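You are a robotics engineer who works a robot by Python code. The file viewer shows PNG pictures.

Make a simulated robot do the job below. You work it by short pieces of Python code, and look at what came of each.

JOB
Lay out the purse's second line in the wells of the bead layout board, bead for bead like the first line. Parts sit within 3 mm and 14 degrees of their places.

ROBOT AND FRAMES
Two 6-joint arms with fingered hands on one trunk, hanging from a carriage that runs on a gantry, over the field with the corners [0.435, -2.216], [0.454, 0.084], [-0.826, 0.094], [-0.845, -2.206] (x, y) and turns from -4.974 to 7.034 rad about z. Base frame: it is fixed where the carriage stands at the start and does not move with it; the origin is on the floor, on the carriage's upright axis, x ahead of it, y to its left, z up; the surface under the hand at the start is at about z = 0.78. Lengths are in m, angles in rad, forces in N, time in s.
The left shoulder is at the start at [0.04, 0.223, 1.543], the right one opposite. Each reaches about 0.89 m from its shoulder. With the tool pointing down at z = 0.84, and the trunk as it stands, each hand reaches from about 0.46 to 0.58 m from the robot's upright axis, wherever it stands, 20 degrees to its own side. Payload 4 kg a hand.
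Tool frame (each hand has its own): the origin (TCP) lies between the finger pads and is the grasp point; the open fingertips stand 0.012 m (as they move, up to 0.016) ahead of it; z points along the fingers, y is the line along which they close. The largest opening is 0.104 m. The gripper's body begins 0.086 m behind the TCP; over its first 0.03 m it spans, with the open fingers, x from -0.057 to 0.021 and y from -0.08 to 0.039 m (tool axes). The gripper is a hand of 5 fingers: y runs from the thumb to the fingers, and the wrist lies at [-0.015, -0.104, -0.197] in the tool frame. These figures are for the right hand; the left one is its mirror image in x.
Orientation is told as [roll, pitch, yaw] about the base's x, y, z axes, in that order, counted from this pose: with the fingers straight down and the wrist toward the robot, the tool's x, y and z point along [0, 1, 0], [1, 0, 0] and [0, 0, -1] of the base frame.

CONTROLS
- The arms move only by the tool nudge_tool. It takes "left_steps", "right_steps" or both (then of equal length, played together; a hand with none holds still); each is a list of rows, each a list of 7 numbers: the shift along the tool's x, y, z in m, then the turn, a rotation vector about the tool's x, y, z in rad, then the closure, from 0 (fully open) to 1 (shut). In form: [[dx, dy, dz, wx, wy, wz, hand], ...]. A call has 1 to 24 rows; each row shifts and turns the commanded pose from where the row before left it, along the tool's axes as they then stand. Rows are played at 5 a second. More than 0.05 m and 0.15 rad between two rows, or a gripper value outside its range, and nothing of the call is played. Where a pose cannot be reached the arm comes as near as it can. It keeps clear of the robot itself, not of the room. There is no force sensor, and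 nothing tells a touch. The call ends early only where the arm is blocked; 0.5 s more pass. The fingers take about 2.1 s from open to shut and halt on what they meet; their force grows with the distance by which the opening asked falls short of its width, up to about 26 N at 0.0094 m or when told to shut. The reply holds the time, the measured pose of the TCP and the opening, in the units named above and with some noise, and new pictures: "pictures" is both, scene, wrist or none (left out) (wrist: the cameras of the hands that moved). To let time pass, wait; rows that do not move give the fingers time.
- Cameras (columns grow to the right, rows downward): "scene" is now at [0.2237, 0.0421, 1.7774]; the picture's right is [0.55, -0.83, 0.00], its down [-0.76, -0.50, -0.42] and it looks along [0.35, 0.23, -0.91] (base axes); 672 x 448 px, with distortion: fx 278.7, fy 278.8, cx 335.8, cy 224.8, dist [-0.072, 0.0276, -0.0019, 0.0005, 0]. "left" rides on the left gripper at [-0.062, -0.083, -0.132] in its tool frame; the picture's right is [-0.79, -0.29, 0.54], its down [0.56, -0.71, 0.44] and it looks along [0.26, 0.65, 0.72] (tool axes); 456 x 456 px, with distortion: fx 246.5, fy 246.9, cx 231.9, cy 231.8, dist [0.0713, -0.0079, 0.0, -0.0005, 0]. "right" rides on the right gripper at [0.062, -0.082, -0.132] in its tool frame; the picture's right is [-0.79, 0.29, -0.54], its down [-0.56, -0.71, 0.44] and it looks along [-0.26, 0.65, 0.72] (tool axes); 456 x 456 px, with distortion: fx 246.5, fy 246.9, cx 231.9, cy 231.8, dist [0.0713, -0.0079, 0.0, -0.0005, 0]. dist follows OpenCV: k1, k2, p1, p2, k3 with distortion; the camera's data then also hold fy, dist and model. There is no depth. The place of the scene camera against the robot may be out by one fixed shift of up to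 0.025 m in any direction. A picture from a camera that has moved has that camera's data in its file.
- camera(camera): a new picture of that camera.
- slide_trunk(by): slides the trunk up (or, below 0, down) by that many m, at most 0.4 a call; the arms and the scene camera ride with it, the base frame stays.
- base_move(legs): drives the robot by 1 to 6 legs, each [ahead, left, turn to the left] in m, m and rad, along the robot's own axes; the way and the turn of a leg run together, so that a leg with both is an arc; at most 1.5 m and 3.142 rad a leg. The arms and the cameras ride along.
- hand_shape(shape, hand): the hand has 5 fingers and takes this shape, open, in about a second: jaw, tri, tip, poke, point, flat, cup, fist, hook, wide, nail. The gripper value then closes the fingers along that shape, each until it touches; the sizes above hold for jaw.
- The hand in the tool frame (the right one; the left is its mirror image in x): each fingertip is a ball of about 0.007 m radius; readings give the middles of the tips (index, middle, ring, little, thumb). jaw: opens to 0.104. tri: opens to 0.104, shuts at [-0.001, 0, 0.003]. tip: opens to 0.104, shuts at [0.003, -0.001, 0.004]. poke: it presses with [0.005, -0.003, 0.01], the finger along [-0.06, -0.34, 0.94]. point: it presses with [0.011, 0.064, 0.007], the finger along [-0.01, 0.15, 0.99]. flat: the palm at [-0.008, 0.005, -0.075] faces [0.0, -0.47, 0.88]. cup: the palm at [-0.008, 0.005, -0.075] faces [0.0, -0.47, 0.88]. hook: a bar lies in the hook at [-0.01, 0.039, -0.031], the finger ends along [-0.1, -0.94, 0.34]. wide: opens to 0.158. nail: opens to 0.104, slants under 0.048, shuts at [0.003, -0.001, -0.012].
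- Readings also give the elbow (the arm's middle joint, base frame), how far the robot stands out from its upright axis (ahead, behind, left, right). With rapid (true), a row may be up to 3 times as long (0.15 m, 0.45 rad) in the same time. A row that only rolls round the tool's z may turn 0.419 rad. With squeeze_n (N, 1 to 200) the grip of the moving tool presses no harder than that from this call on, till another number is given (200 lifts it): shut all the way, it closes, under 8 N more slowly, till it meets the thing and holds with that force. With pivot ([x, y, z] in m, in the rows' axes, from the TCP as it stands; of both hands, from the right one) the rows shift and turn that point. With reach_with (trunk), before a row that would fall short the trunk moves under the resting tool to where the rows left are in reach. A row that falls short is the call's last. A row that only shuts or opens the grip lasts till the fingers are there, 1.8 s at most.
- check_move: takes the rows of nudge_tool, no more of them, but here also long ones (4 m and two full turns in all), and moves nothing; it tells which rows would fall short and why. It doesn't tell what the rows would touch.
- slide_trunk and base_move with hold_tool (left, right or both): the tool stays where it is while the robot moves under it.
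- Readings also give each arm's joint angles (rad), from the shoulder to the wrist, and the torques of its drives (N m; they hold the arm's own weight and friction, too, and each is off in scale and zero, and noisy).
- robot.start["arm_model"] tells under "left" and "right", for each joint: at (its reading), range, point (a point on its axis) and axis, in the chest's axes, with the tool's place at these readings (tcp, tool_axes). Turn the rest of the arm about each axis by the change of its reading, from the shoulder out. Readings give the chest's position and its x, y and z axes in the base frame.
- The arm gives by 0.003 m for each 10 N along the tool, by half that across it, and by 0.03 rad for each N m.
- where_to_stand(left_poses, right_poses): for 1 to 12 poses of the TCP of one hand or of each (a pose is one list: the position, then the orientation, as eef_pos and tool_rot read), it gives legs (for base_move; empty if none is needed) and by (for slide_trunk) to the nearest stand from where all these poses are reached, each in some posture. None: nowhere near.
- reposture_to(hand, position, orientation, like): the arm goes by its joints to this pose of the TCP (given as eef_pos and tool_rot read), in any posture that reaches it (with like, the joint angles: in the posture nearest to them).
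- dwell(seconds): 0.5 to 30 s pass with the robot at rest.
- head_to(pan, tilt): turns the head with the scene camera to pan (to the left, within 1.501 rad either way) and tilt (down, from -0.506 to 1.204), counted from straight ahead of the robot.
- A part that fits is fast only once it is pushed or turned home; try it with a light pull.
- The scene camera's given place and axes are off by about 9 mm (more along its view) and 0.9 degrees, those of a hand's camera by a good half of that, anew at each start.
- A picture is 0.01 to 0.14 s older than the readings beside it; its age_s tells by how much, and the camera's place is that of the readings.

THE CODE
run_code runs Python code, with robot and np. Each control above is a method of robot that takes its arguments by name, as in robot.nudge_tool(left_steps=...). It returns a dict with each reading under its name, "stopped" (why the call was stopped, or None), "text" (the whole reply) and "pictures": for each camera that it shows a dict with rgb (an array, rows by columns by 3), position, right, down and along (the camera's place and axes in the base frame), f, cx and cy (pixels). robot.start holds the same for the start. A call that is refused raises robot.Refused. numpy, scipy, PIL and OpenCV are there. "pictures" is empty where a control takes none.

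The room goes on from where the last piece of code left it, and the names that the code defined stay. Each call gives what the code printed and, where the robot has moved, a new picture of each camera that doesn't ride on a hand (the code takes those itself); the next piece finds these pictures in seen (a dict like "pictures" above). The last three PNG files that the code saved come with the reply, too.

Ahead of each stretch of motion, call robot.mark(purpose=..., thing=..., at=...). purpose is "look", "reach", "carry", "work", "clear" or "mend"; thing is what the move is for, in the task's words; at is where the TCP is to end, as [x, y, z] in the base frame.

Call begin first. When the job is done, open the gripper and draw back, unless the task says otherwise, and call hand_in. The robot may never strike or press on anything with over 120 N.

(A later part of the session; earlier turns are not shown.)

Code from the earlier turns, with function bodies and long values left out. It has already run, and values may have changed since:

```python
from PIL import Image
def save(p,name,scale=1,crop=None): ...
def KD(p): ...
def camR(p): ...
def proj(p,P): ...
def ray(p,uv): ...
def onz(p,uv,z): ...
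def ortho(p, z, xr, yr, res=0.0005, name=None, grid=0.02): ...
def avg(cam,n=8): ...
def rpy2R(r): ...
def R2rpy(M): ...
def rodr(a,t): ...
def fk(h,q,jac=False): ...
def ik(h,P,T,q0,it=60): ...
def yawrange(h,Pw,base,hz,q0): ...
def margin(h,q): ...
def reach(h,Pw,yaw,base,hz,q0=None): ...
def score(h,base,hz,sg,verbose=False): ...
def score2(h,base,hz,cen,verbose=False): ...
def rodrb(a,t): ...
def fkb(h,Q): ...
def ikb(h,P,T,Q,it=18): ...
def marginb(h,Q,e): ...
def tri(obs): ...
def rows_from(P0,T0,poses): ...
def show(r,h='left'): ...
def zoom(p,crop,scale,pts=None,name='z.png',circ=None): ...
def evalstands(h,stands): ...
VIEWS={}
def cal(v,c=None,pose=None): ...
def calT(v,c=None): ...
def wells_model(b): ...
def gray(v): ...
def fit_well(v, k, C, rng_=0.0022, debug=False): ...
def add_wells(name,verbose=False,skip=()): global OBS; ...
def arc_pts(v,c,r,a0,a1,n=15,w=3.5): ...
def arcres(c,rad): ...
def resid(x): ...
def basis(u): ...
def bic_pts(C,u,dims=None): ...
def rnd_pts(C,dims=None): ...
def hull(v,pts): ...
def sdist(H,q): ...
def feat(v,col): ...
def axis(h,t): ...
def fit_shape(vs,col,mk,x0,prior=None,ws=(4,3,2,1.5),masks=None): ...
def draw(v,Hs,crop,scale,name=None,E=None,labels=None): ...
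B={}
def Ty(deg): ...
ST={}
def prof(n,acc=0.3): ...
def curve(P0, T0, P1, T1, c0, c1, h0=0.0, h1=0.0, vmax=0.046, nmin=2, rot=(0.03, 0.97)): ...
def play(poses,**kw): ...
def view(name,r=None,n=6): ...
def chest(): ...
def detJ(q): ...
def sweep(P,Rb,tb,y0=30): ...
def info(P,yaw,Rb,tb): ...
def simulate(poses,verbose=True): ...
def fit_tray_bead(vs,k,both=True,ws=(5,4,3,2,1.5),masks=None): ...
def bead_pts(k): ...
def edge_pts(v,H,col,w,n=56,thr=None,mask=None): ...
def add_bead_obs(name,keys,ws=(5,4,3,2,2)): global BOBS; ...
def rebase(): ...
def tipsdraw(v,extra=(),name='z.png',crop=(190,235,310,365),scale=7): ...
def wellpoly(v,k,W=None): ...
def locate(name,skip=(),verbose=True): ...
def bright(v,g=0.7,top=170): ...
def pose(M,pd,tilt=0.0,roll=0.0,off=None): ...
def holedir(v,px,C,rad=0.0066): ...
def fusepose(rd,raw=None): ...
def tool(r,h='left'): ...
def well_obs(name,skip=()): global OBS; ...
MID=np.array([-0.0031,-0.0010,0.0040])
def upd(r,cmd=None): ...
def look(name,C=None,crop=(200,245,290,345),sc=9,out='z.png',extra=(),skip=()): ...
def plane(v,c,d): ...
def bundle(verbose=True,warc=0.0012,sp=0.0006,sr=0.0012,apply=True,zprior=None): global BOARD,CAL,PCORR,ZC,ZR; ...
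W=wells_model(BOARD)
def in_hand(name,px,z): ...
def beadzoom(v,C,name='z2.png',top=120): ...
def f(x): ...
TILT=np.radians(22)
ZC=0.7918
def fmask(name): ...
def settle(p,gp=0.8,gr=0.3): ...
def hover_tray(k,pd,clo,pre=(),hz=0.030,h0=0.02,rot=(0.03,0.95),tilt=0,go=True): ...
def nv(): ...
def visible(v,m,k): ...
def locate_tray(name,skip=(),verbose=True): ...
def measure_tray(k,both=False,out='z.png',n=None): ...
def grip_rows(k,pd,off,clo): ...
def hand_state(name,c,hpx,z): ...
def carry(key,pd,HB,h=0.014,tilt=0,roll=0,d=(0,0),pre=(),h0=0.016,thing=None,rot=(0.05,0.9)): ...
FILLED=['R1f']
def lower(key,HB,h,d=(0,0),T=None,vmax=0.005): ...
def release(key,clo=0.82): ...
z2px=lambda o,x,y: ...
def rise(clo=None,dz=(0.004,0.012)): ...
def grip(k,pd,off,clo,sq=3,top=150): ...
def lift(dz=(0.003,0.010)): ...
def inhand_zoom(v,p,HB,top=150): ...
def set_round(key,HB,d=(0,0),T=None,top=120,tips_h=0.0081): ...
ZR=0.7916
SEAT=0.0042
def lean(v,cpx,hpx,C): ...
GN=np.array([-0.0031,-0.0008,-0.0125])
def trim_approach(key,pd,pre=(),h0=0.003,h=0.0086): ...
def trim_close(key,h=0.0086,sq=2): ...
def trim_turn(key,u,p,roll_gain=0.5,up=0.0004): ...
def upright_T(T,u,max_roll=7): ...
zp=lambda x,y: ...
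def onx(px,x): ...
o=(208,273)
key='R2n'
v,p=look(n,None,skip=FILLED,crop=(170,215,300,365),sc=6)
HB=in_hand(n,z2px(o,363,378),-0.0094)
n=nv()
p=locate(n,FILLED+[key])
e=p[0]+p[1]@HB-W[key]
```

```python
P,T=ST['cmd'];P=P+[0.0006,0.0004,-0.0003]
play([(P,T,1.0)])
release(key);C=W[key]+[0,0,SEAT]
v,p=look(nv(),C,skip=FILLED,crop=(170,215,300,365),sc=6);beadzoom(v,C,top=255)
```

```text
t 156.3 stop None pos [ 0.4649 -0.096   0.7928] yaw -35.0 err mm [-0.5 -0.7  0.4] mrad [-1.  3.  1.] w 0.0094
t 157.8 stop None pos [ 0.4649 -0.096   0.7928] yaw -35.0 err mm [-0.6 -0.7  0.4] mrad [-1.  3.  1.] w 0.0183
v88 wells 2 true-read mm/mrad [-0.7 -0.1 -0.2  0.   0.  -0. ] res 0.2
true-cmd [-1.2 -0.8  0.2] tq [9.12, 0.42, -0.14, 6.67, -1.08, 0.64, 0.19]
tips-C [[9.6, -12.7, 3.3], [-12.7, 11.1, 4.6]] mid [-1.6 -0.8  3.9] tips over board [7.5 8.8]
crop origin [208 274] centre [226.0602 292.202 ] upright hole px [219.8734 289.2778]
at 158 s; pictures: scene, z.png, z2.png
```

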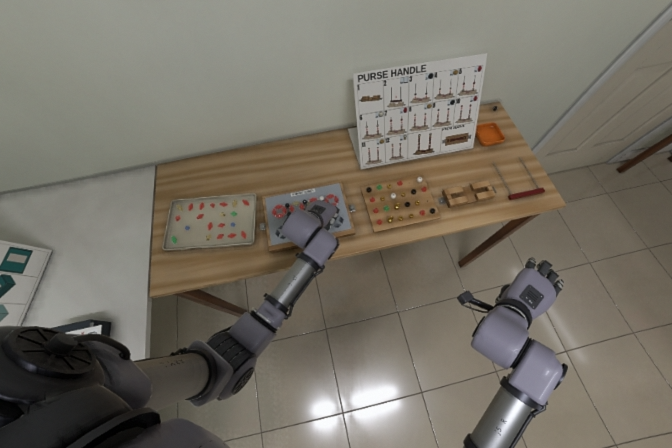

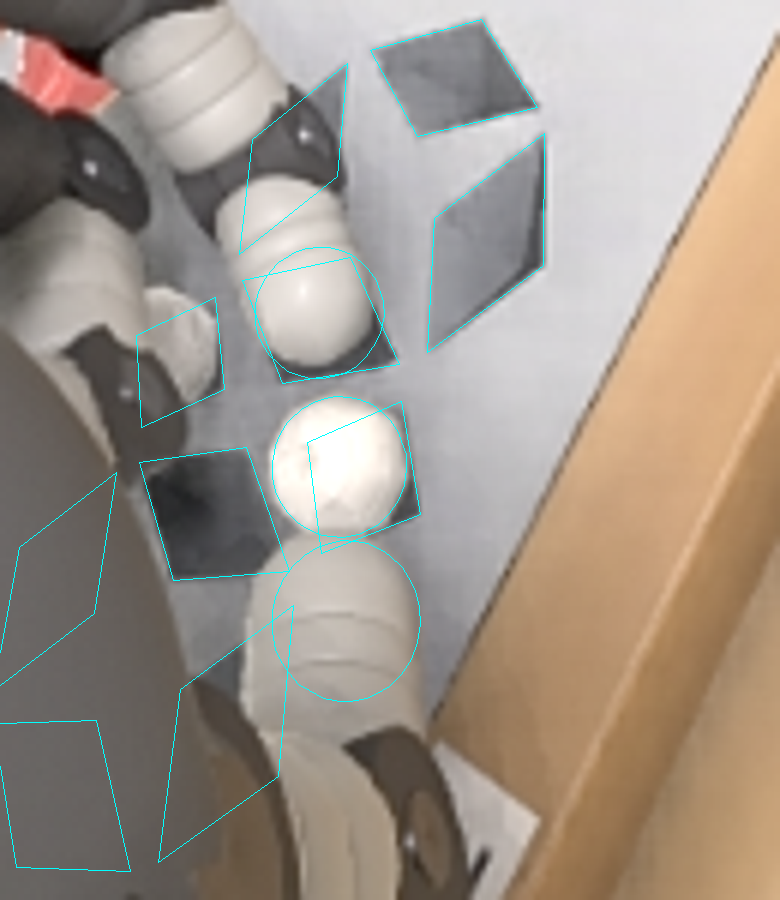

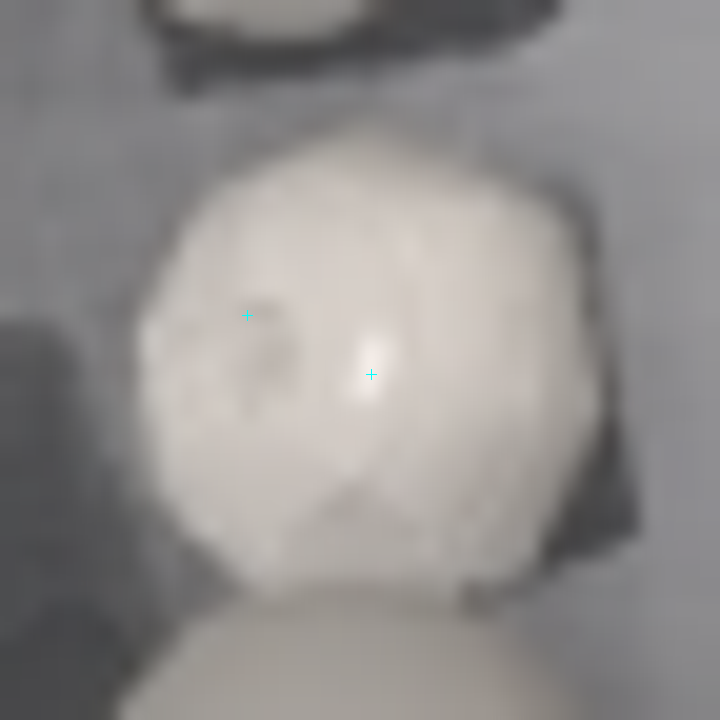

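```python
a=avg('left',30);g=a['rgb'].mean(2);a2=dict(a);a2['rgb']=np.clip((np.repeat(g[...,None],3,2)-150)*5,0,255)
zoom(a2,(208,274,244,310),20,proj(v,[C,C+[0,0,0.0066]]),name='z2.png')
o=(208,274)
for h in[(262,350),(255,345),(268,355)]: lean(v,z2px(o,369,370),z2px(o,*h),C)
```

```text
hole leans 11.8 toward 149 centre off mm [ 0.1 -0.1  0.1]
hole leans 9.6 toward 142 centre off mm [ 0.1 -0.1  0.1]
hole leans 13.9 toward 153 centre off mm [ 0.1 -0.1  0.1]
at 158 s; pictures: z2.png
```

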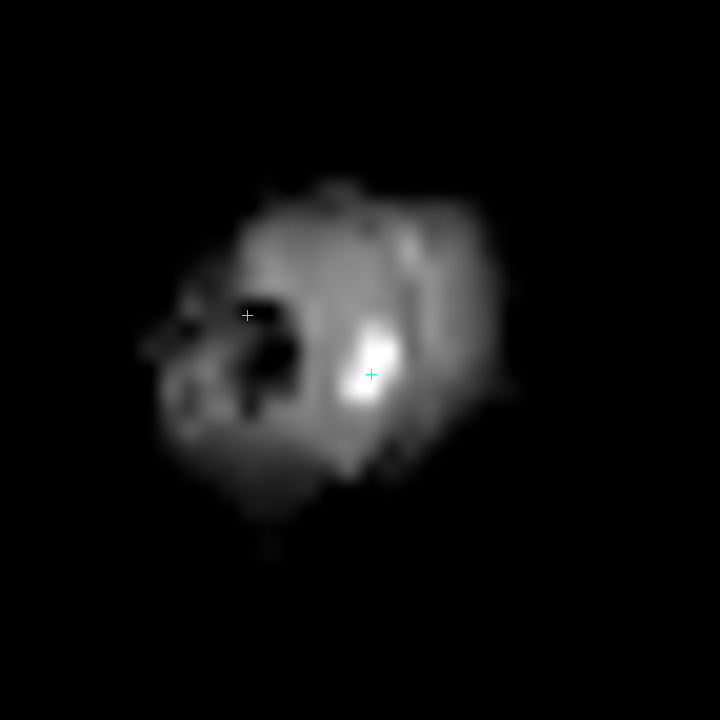

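```python
ims=[]
for nm,Cc in [('v84',np.r_[B['r5']['xy'],ZR]),('v79',np.r_[B['r6']['xy'],ZR])]:
    vv=cal(VIEWS[nm],None,VIEWS[nm]['pose']);c=proj(vv,Cc)[0].astype(int)
    ims.append(zoom(bright(vv,1.0,170),(c[0]-15,c[1]-15,c[0]+15,c[1]+15),20,proj(vv,[Cc,Cc+[0,0,0.0066]]),name=None))
Image.fromarray(np.hstack(ims)).save('z.png')
```

```text
at 158 s; pictures: z.png
```

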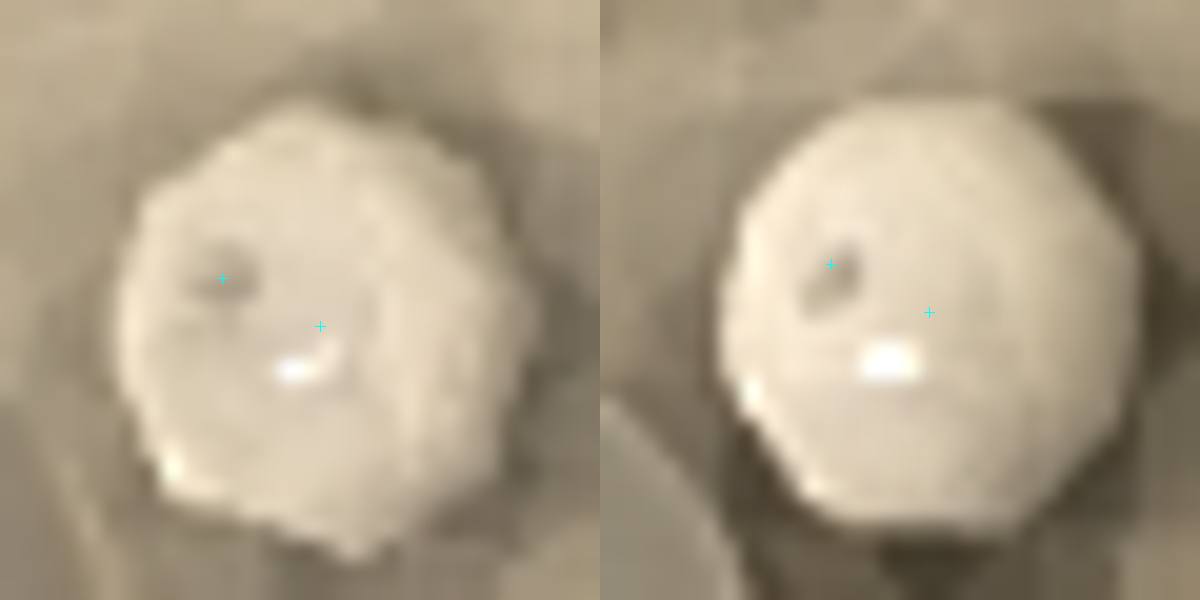

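```python
settle(p,1.0)
key='R1n';Pg,Tg=pose(W[key]+[0,0,0.0046],-42,8,0,GN+[0,0,0.0048])
pre=rise(dz=(0.004,0.011))
po=pre+curve(pre[-1][0],pre[-1][1],Pg,Tg,0.82,0.82,h0=0.004,h1=0.016,rot=(0,0.8),nmin=5,vmax=0.025);assert simulate(po)
print([(np.round((a+b@GN-W[key])*1000)).tolist() for a,b,c in po])
robot.mark(purpose='mend',thing='black round bead, to stand its hole upright in its well',at=[float(t) for t in Pg])
play(po);C=W[key]+[0,0,SEAT]
v,p=look(nv(),C,skip=FILLED,crop=(170,215,300,365),sc=6);print('GN-well',((p[0]+p[1]@GN-W[key])*1000).round(1));beadzoom(v,C,top=140)
```

```text
sim n 7 err 0.0000 maxdq 0.07 lim/det [ 0.36 28.85] True
[[-0.0, -57.0, 13.0], [-0.0, -57.0, 20.0], [-0.0, -51.0, 23.0], [-0.0, -35.0, 25.0], [-1.0, -17.0, 24.0], [-0.0, -2.0, 16.0], [-0.0, -0.0, 9.0]]
t 159.6 stop None pos [ 0.4661 -0.0359  0.7935] yaw -29.2 err mm [ 1.1  1.9 -0.3] mrad [1. 2. 0.] w 0.0187
v89 wells 7 true-read mm/mrad [-0.6 -0.5  0.2  0.   0.   0.1] res 0.24
true-cmd [ 0.5  1.4 -0. ] tq [7.56, 1.57, 0.15, 6.62, -1.17, 0.64, 0.13]
tips-C [[11.1, -9.4, 3.7], [-13.7, 11.8, 4.9]] mid [-1.3  1.2  4.3] tips over board [7.9 9.1]
GN-well [0.1 0.9 9.3]
crop origin [211 271] centre [229.2714 289.2126] upright hole px [221.9776 286.7068]
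at 160 s; pictures: scene, z.png, z2.png
```

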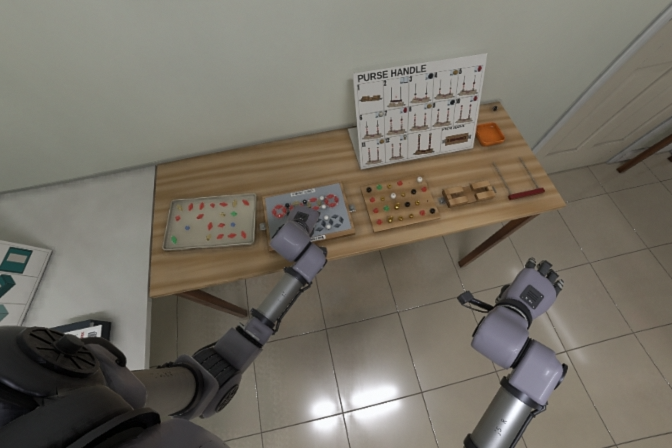

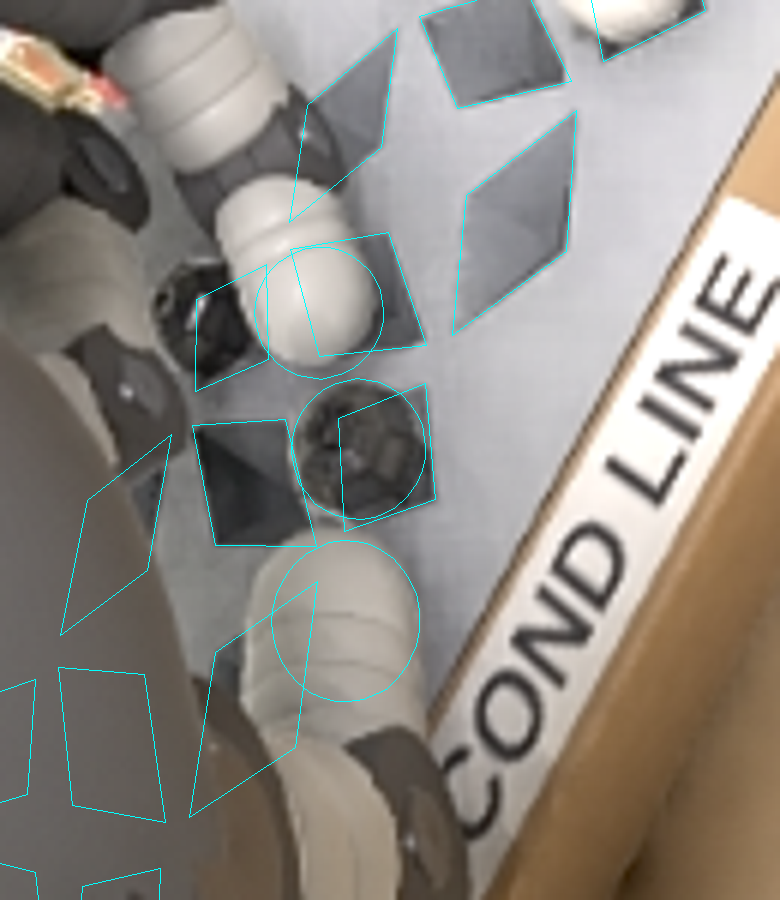

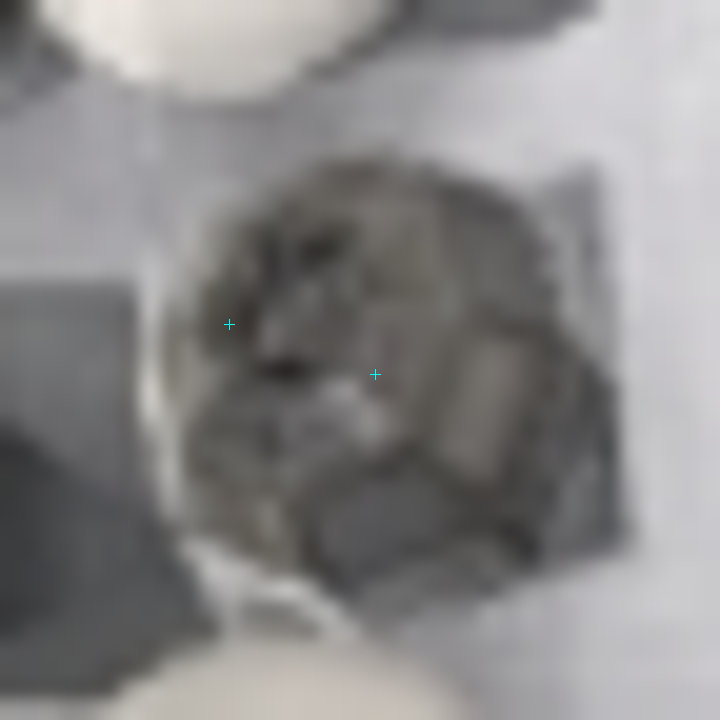

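```python
o=(211,271)
for h in[(300,308),(292,315),(305,300)]: lean(v,z2px(o,378,385),z2px(o,*h),C)
zoom(bright(avg('left',30),1.0,70),(211,271,247,307),20,name='z2.png');
```

```text
hole leans 21.1 toward -129 centre off mm [-0.2  0.2 -0.1]
hole leans 18.7 toward -133 centre off mm [-0.2  0.2 -0.1]
hole leans 22.8 toward -125 centre off mm [-0.2  0.2 -0.1]
at 160 s; pictures: z2.png
```

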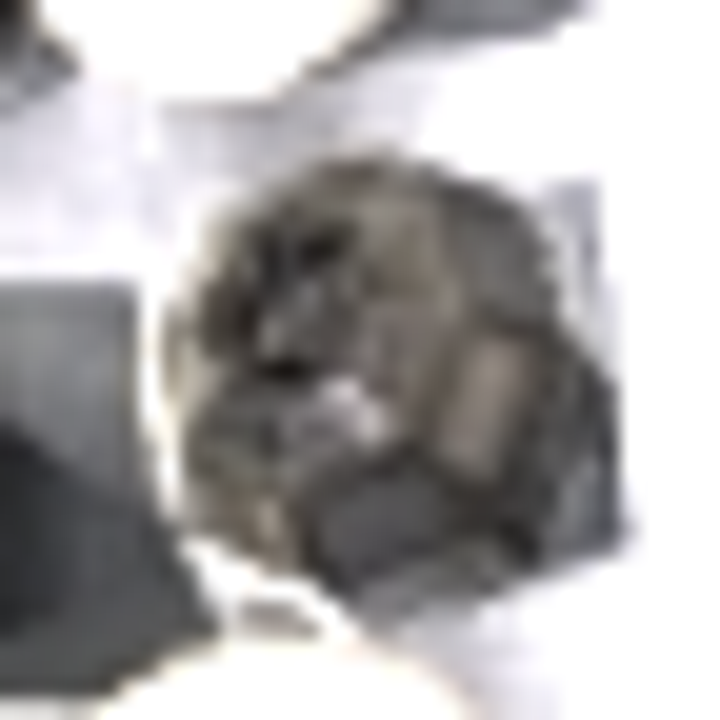

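```python
settle(p,0.8)
Pg,Tg=pose(W[key]+[0,0,0.0042],-42,8,0,GN+[0,0,0.0042])
r=play([(Pg,Tg,0.82),(Pg,Tg,1.0),(Pg,Tg,1.0)],squeeze_n=4)
n=nv();view(n);p=locate(n,FILLED);v=cal(VIEWS[n],None,p);beadzoom(v,C,name='z.png',top=100);HB=p[1].T@(C-p[0]);print('HB',HB,'true-cmd',(p[0]-ST['cmd'][0])*1000,r['left_joint torques'],r['left_fingertips'])
```

```text
t 161.1 stop None pos [ 0.4661 -0.0386  0.7933] yaw -29.2 err mm [ 1.1 -0.8  0.5] mrad [ 0.  1. -0.] w 0.0081
v90 wells 8 true-read mm/mrad [-0.8  0.2 -0.6  0.3  0.1 -0.4] res 0.43
crop origin [208 273] centre [226.4411 291.5822] upright hole px [219.0312 289.1266]
HB [-0.0027 -0.0014 -0.0083] true-cmd [ 0.2828 -0.6483 -0.0665] [7.11, 0.69, -0.04, 6.63, -1.26, 0.45, 0.14] [[-0.0069, 0.0091, -0.0123], [0.0103, -0.0041, -0.0527], [0.025, -0.0067, -0.0614], [0.0427, -0.0105, -0.0649], [0.0006, -0.0141, -0.0132]]
at 161 s; pictures: scene, z.png
```

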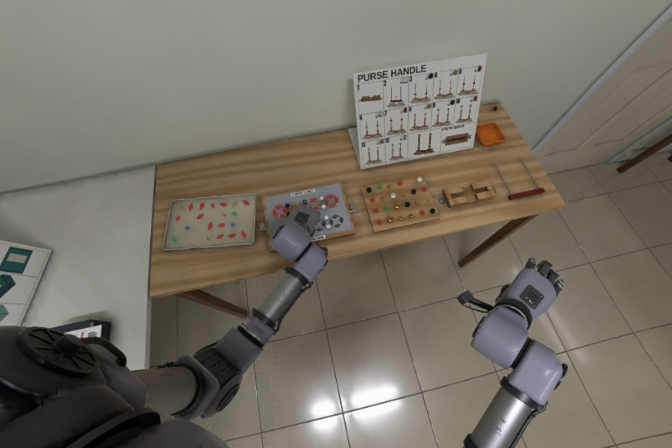

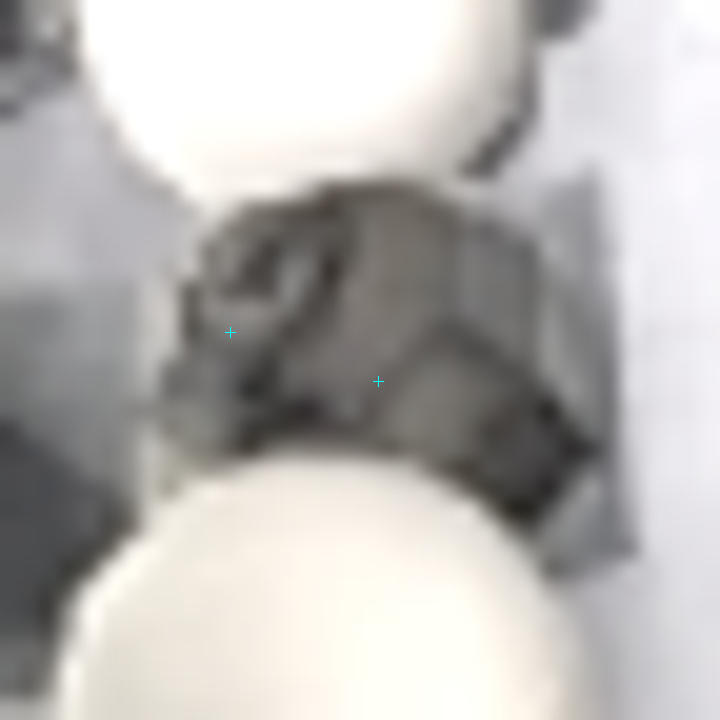

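```python
o=(208,273);HB,ut,la,lb=hand_state(n,z2px(o,378,385),z2px(o,258,270),-0.0083);uw=p[1]@ut;print(np.degrees(np.arccos(uw[2])),np.degrees(np.arctan2(uw[1],uw[0])))
v89=cal(VIEWS['v89'],None,locate('v89',FILLED));lean(v89,z2px((211,271),378,385),z2px((211,271),275,270),C)
```

```text
HB [-0.0026 -0.0014 -0.0083] lean toward index 13.5, toward little finger -3.2
17.554520399066757 -81.14080242924015
v89 wells 7 true-read mm/mrad [-0.6 -0.5  0.2  0.   0.   0.1] res 0.24
hole leans 19.9 toward -87 centre off mm [-0.2  0.2 -0.1]
at 161 s; pictures: none, as the robot has not moved
```

```python
settle(p,0.8);P,T=ST['cmd']
po=[(P+[0,0,0.002],T,1.0)]+[(*pose(W[key]+[0,0,h],-42,t,ro,HB),1.0) for t,ro,h in[(2,-4,0.0072),(-4,-8,0.0068)]]
assert simulate(po);play(po)
n=nv();v,p=look(n,None,skip=FILLED,crop=(170,215,300,365),sc=6);print('bead-well',((p[0]+p[1]@HB-W[key])*1000).round(1),ST['r']['left_fingertips']);inhand_zoom(v,p,HB,top=100)
```

```text
sim n 3 err 0.0000 maxdq 0.13 lim/det [ 0.38 23.35] True
t 162.3 stop None pos [ 0.466  -0.0415  0.7948] yaw -29.2 err mm [ 1.  -0.9  0. ] mrad [ 1. -5. -3.] w 0.0072
v91 wells 4 true-read mm/mrad [-0.3  0.1 -0.2  0.  -0.   0. ] res 0.18
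true-cmd [ 0.7 -0.8 -0.2] tq [5.66, 2.84, 0.05, 6.52, -1.19, 0.75, 0.18]
bead-well [ 0.7 -0.8  6.6] [[-0.0063, 0.0095, -0.0111], [0.0089, -0.0045, -0.0544], [0.0274, -0.0062, -0.0619], [0.0417, -0.009, -0.0675], [0.0006, -0.0128, -0.0126]]
at 162 s; pictures: scene, z.png, z2.png
```

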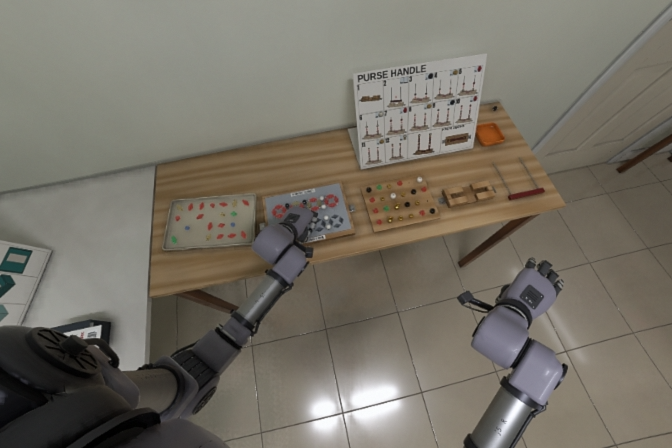

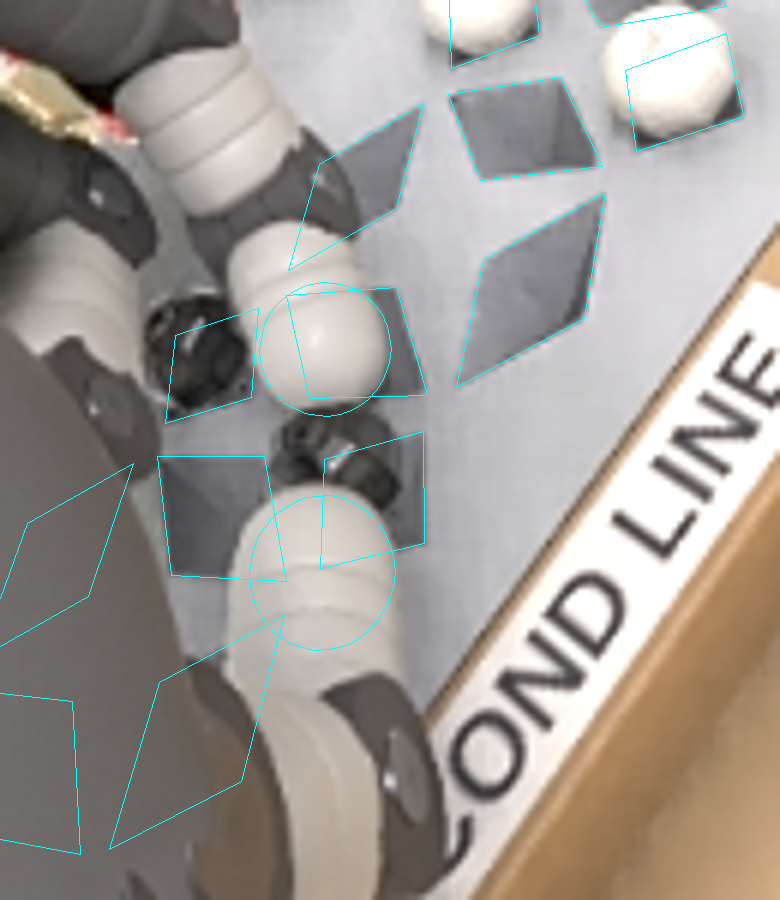

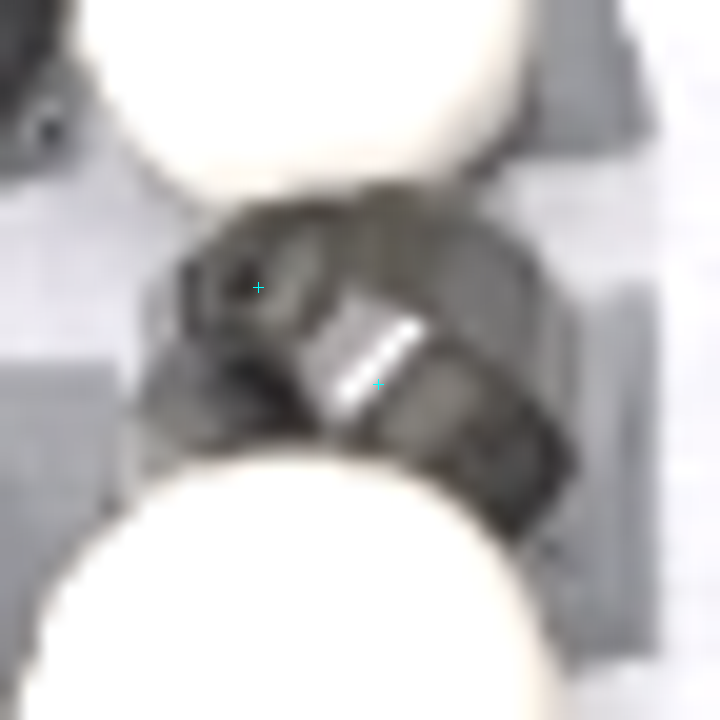

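```python
HB=in_hand(n,z2px(o,362,392),-0.0082);e=p[0]+p[1]@HB-W[key];print(HB,e*1000)
P,T=ST['cmd'];P=P-[e[0],e[1],e[2]-0.0053];play([(P,T,1.0),(P,T,1.0)])
n=nv();view(n);p=locate(n,FILLED);e=p[0]+p[1]@HB-W[key];print('bead-well',(e*1000).round(1),ST['r']['left_joint torques'])
if np.linalg.norm(e[:2])<0.0005:
    release(key);v,p=look(nv(),C,skip=FILLED,crop=(170,215,300,365),sc=6);beadzoom(v,C,top=100)
```

```text
[-0.0019 -0.0013 -0.0082] [ 1.1264 -0.3479  6.4133]
t 162.8 stop None pos [ 0.4651 -0.0401  0.7935] yaw -29.2 err mm [ 1.1  0.1 -0.2] mrad [ 3. -5. -2.] w 0.0072
v92 wells 6 true-read mm/mrad [-0.5 -0.3 -0.1 -0.3  0.   0.2] res 0.34
bead-well [-0.1  0.7  5.2] [5.52, 2.1, -0.1, 6.48, -1.14, 0.72, 0.18]
at 163 s; pictures: scene
```

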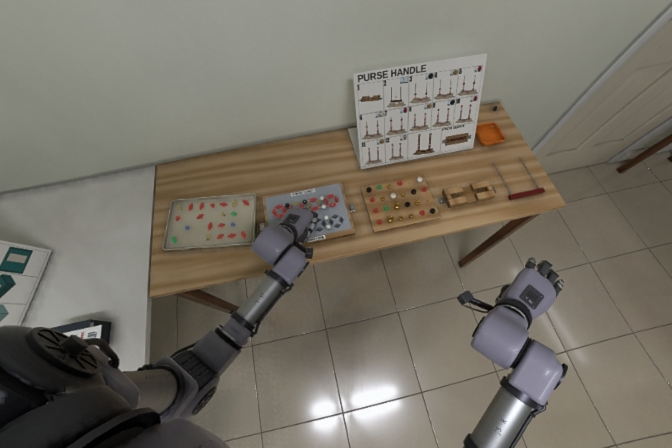

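```python
P,T=ST['cmd'];P=P-[0,0.0008,0];play([(P,T,1.0)])
n=nv();view(n);p=locate(n,FILLED);e=p[0]+p[1]@HB-W[key];print('bead-well',(e*1000).round(1))
release(key);v,p=look(nv(),C,skip=FILLED,crop=(170,215,300,365),sc=6);beadzoom(v,C,top=100)
```

```text
t 163.3 stop None pos [ 0.4647 -0.0411  0.7934] yaw -29.2 err mm [ 0.7 -0.  -0.3] mrad [ 3. -5. -3.] w 0.0072
v93 wells 6 true-read mm/mrad [-0.2  0.3 -0.  -0.6 -0.   0.8] res 0.26
bead-well [-0.2  0.3  5.2]
t 164.8 stop None pos [ 0.4647 -0.041   0.7934] yaw -29.2 err mm [ 0.7  0.  -0.3] mrad [ 3. -5. -3.] w 0.0194
v94 wells 7 true-read mm/mrad [-0.3 -0.4 -0.  -0.6 -0.   0.8] res 0.23
true-cmd [ 0.4 -0.4 -0.3] tq [5.81, 2.87, 0.19, 6.52, -1.11, 0.73, 0.13]
tips-C [[11.5, -11.4, 7.8], [-14.9, 8.8, 3.6]] mid [-1.7 -1.3  5.7] tips over board [12.   7.8]
crop origin [207 275] centre [225.8137 293.0411] upright hole px [220.139  288.4968]
at 165 s; pictures: scene, z.png, z2.png
```

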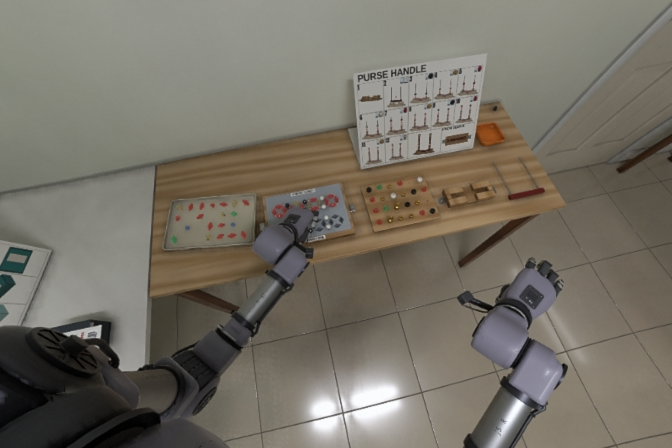

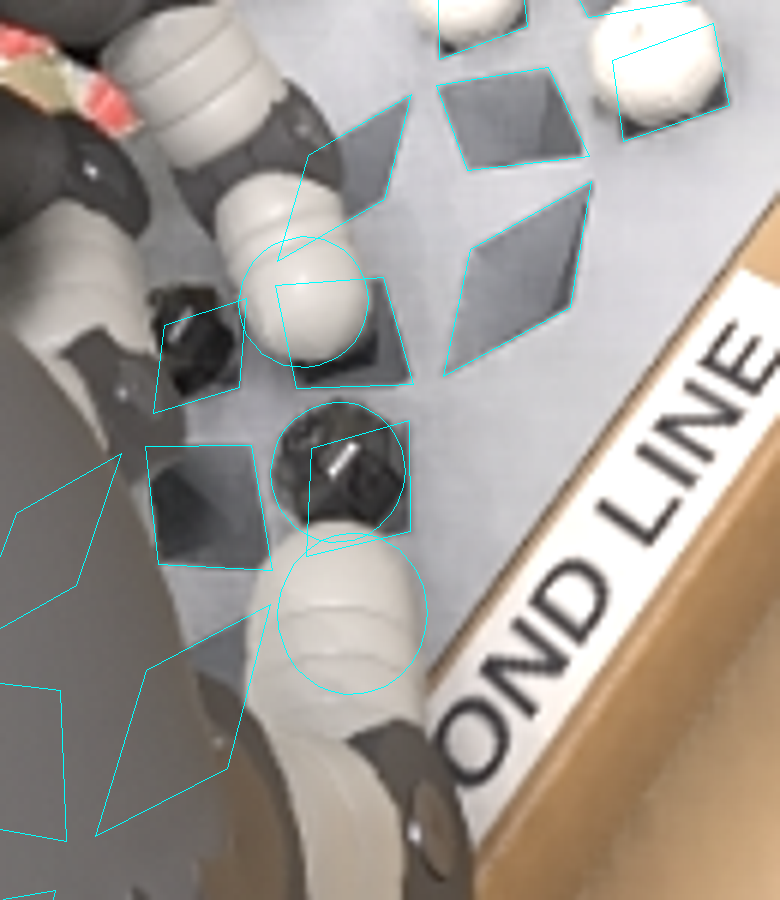

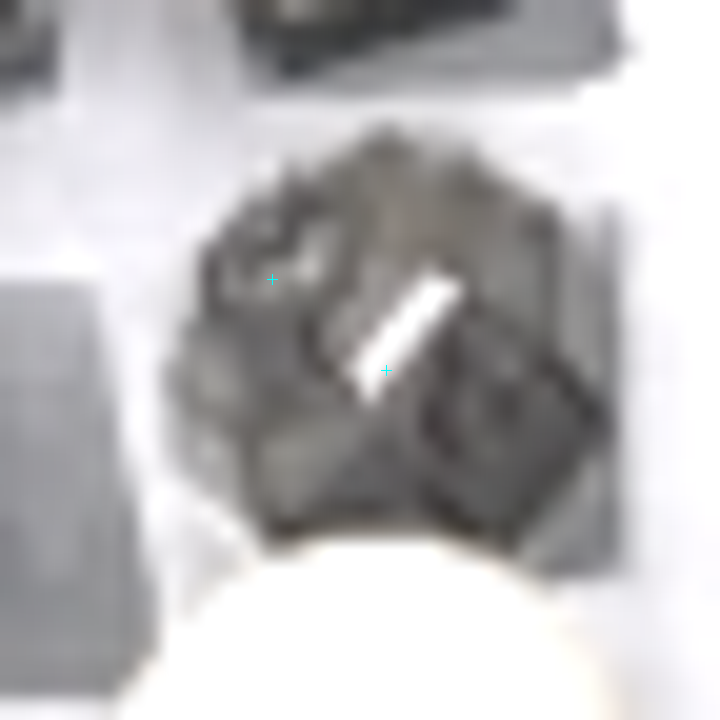

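```python
lean(v,z2px((207,275),388,358),z2px((207,275),268,242),C)
settle(p,1.0)
for k in list(VIEWS)[:32]:
    rd=VIEWS[k]['rd'];print(k,rd['clock'],rd['left_width'],rd['left_fingertips'][0],rd['left_fingertips'][4])
print(MID)
```

```text
hole leans 8.8 toward -26 centre off mm [ 0.1 -0.3  0.1]
v0 0.0 0.1036 [-0.0107, 0.0585, 0.0031] [0.0001, -0.0597, 0.0019]
v1 3.2 0.0314 [-0.0084, 0.0201, -0.0104] [-0.001, -0.0232, -0.0132]
v2 6.7 0.1026 [-0.0109, 0.0584, 0.0031] [0.0005, -0.0591, 0.002]
v3 8.7 0.1026 [-0.0109, 0.0584, 0.0031] [0.0005, -0.0591, 0.002]
v4 13.9 0.0291 [-0.0072, 0.0208, 0.004] [-0.0003, -0.0234, 0.0027]
v5 15.1 0.0241 [-0.0073, 0.0193, 0.0041] [-0.0001, -0.0204, 0.0037]
v6 16.5 0.0107 [-0.0061, 0.0123, 0.0048] [-0.0005, -0.0134, 0.0034]
v7 17.8 0.0086 [-0.0063, 0.01, 0.0037] [0.0009, -0.0127, 0.0037]
v8 20.6 0.0087 [-0.0063, 0.01, 0.0037] [0.0009, -0.0127, 0.0037]
v9 21.4 0.0087 [-0.0063, 0.01, 0.0037] [0.0009, -0.0127, 0.0037]
v10 23.4 0.0224 [-0.0068, 0.0152, 0.0038] [-0.0012, -0.0163, 0.0024]
v11 25.6 0.0204 [-0.0067, 0.0167, 0.0045] [-0.0007, -0.0189, 0.0036]
v12 27.0 0.0027 [-0.0065, 0.0117, 0.0056] [0.0009, -0.0129, 0.0043]
v13 28.1 0.0059 [-0.006, 0.0041, 0.0024] [-0.0012, -0.0091, 0.002]
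v14 30.1 0.0217 [-0.0076, 0.0182, 0.0043] [0.0004, -0.0197, 0.0024]
v15 31.0 0.0199 [-0.0073, 0.0152, 0.0042] [-0.0002, -0.0165, 0.0034]
v16 31.7 0.019 [-0.0065, 0.016, 0.0037] [-0.0002, -0.0165, 0.0034]
v17 34.5 0.0106 [-0.0063, 0.0113, 0.0041] [-0.0008, -0.0127, 0.0028]
v18 35.6 0.0067 [-0.0064, 0.0108, 0.004] [0.0001, -0.0108, 0.0034]
v19 37.3 0.0191 [-0.0069, 0.015, 0.004] [0.0001, -0.0164, 0.0032]
v20 48.7 0.018 [-0.0064, 0.0133, 0.0033] [0.0001, -0.0164, 0.0032]
v21 52.7 0.0162 [-0.0059, 0.0098, 0.003] [0.0004, -0.0115, 0.0018]
v22 54.0 0.0123 [-0.0067, 0.0088, 0.0031] [-0.0004, -0.0094, 0.0016]
v23 55.0 0.0097 [-0.0056, 0.0059, 0.0028] [-0.0001, -0.0062, 0.0009]
v24 59.3 0.0218 [-0.0069, 0.0166, -0.0125] [0.0004, -0.0202, -0.0129]
v25 60.8 0.0224 [-0.0069, 0.0166, -0.0125] [-0.0002, -0.019, -0.0133]
v26 62.0 0.0111 [-0.007, 0.0102, -0.0134] [-0.0006, -0.0142, -0.0133]
v27 63.0 0.0089 [-0.0069, 0.0088, -0.0118] [-0.0002, -0.0139, -0.0121]
v28 65.1 0.0075 [-0.0069, 0.0088, -0.0118] [-0.0002, -0.0139, -0.0121]
v29 67.0 0.0258 [-0.0085, 0.0201, -0.0113] [-0.0004, -0.0189, -0.0128]
v30 69.0 0.0229 [-0.0073, 0.0163, -0.0112] [-0.001, -0.019, -0.0125]
v31 71.8 0.0228 [-0.0076, 0.0164, -0.0116] [-0.001, -0.019, -0.0125]
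[-0.0031 -0.001   0.004 ]
at 165 s; pictures: none, as the robot has not moved
```

```python
ims=[]
for k in ['v5','v11','v79']:
    vt=calT(VIEWS[k]);ims.append(zoom(bright(VIEWS[k],0.7,170),(150,160,280,410),4,proj(vt,np.array(VIEWS[k]['rd']['left_fingertips'])),name=None))
Image.fromarray(np.hstack(ims)).save('z.png')
```

```text
at 165 s; pictures: z.png
```

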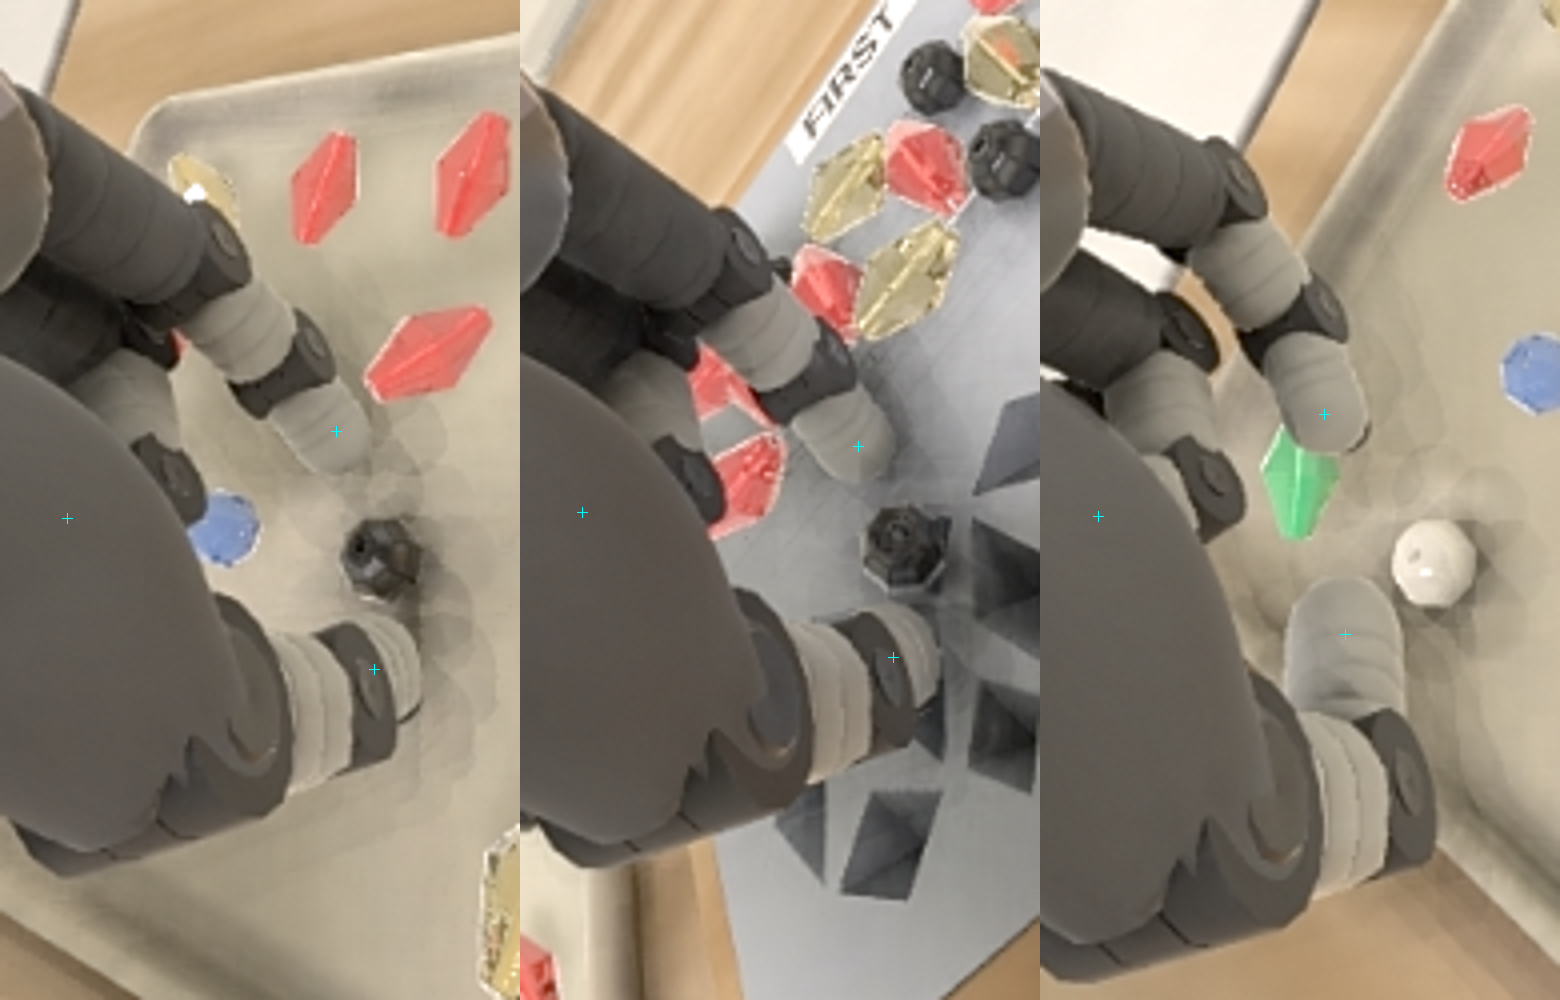

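```python
vt=calT(VIEWS['v79'])
def on_plane(px,x0,k=0,y0=0):
    d=ray(vt,(150+px[0]/4-.5,160+px[1]/4-.5))[0];o=vt['position'];t=(x0+k*(o[1]-y0)-o[0])/(d[0]-k*d[1]);return o+d*t
for off in (0.007,0.008,0.009,0.010,0.011):
    out=[]
    for tip,dip,pip in [((0.0190,0.0041),(315,347),(227,245)),((0.0167,-0.0117),(285,303),(199,175))]:
        D=on_plane(dip,-0.007-off,-0.09,0.017);Pp=on_plane(pip,-0.007-off-0.0005,-0.09,0.017);d=D[1:]-tip
        out.append('DIP %s L %.1f slant %.0f PIP %s L2 %.1f'%((D[1:]*1000).round(1),np.linalg.norm(d)*1000,np.degrees(np.arctan2(-d[1],d[0])),(Pp[1:]*1000).round(1),np.linalg.norm(Pp[1:]-D[1:])*1000))
    print(off,out)
for off in (0.008,0.009,0.010,0.011,0.012,0.013):
    out=[]
    for tip,ip in [((-0.0206,0.0033),(371,690)),((-0.0186,-0.0129),(367,783))]:
        D=on_plane(ip,-off);d=D[1:]-tip;out.append('IP %s L %.1f slant %.0f'%((D[1:]*1000).round(1),np.linalg.norm(d)*1000,np.degrees(np.arctan2(-d[1],-d[0]))))
    print(off,out)
```

```text
0.007 ['DIP [26.5 -9.5] L 15.6 slant 61 PIP [ 35.3 -31.9] L2 24.0', 'DIP [ 32.4 -16.3] L 16.4 slant 16 PIP [ 48.4 -36. ] L2 25.3']
0.008 ['DIP [ 24.8 -11.6] L 16.7 slant 70 PIP [ 33.5 -33.5] L2 23.6', 'DIP [ 30.6 -18.3] L 15.4 slant 25 PIP [ 46.3 -37.6] L2 24.9']
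0.009 ['DIP [ 23.1 -13.6] L 18.2 slant 77 PIP [ 31.6 -35.2] L2 23.2', 'DIP [ 28.8 -20.2] L 14.8 slant 35 PIP [ 44.2 -39.2] L2 24.4']
0.01 ['DIP [ 21.4 -15.7] L 19.9 slant 83 PIP [ 29.7 -36.9] L2 22.8', 'DIP [ 27.  -22.1] L 14.6 slant 45 PIP [ 42.1 -40.8] L2 24.0']
0.011 ['DIP [ 19.6 -17.7] L 21.8 slant 88 PIP [ 27.8 -38.6] L2 22.4', 'DIP [ 25.1 -24.1] L 15.0 slant 56 PIP [ 40.  -42.4] L2 23.6']
0.008 ['IP [-30.3 -15.5] L 21.1 slant 63', 'IP [-42.2 -23.6] L 25.9 slant 24']
0.009 ['IP [-31.1 -17.5] L 23.3 slant 63', 'IP [-42.8 -25.5] L 27.3 slant 28']
0.01 ['IP [-31.9 -19.5] L 25.4 slant 64', 'IP [-43.4 -27.4] L 28.7 slant 30']
0.011 ['IP [-32.7 -21.5] L 27.6 slant 64', 'IP [-44.  -29.3] L 30.2 slant 33']
0.012 ['IP [-33.5 -23.6] L 29.8 slant 64', 'IP [-44.6 -31.2] L 31.7 slant 35']
0.013 ['IP [-34.3 -25.6] L 32.0 slant 65', 'IP [-45.1 -33. ] L 33.3 slant 37']
at 165 s; pictures: none, as the robot has not moved
```

```python
vv=cal(VIEWS['v84'],None,VIEWS['v84']['pose'])
B['b15']['xy']=np.array([0.5068,0.2013]);B['b16']['xy']=np.array([0.5013,0.1647])
m84=fmask('v84')
for k,hs in (('b15',(100,280)),('b16',(15,195,35,215)),('b14',(282,102)),('b7',(44,224))):
    for h in hs:
        f=fit_shape([vv],B[k]['col'],lambda x:bic_pts(np.r_[x[:2],ZC],axis(x[2],TILT)),[*B[k]['xy'],np.radians(h)],ws=(5,4,3,2,1.5),masks=[m84])
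        print(k,h,f[0][:2],round(np.degrees(f[0][2])%360),round(f[1],2),f[2])
v79=cal(VIEWS['v79'],None,VIEWS['v79']['pose'])
a=ortho(bright(v79),0.785,(0.47,0.70),(0.22,0.43),res=0.0003,name='o.png')
b=ortho(bright(vv),0.785,(0.47,0.70),(0.09,0.26),res=0.0003,name='o2.png')
zoom(bright(vv),(150,380,330,456),6,name='z.png');
```

```text
b15 100 [0.5063 0.2007] 104 0.36 26
b15 280 [0.5088 0.1963] 271 0.77 25
b16 15 [0.5009 0.1647] 11 0.29 26
b16 195 [0.5009 0.1647] 10 0.31 26
b16 35 [0.5009 0.1646] 10 0.3 26
b16 215 [0.5018 0.1654] 217 0.55 25
b14 282 [0.5123 0.2378] 282 9 0
b14 102 [0.5123 0.2378] 102 9 0
b7 44 [0.6139 0.148 ] 44 0.3 56
b7 224 [0.6138 0.148 ] 236 0.59 41
at 165 s; pictures: o.png, o2.png, z.png
```

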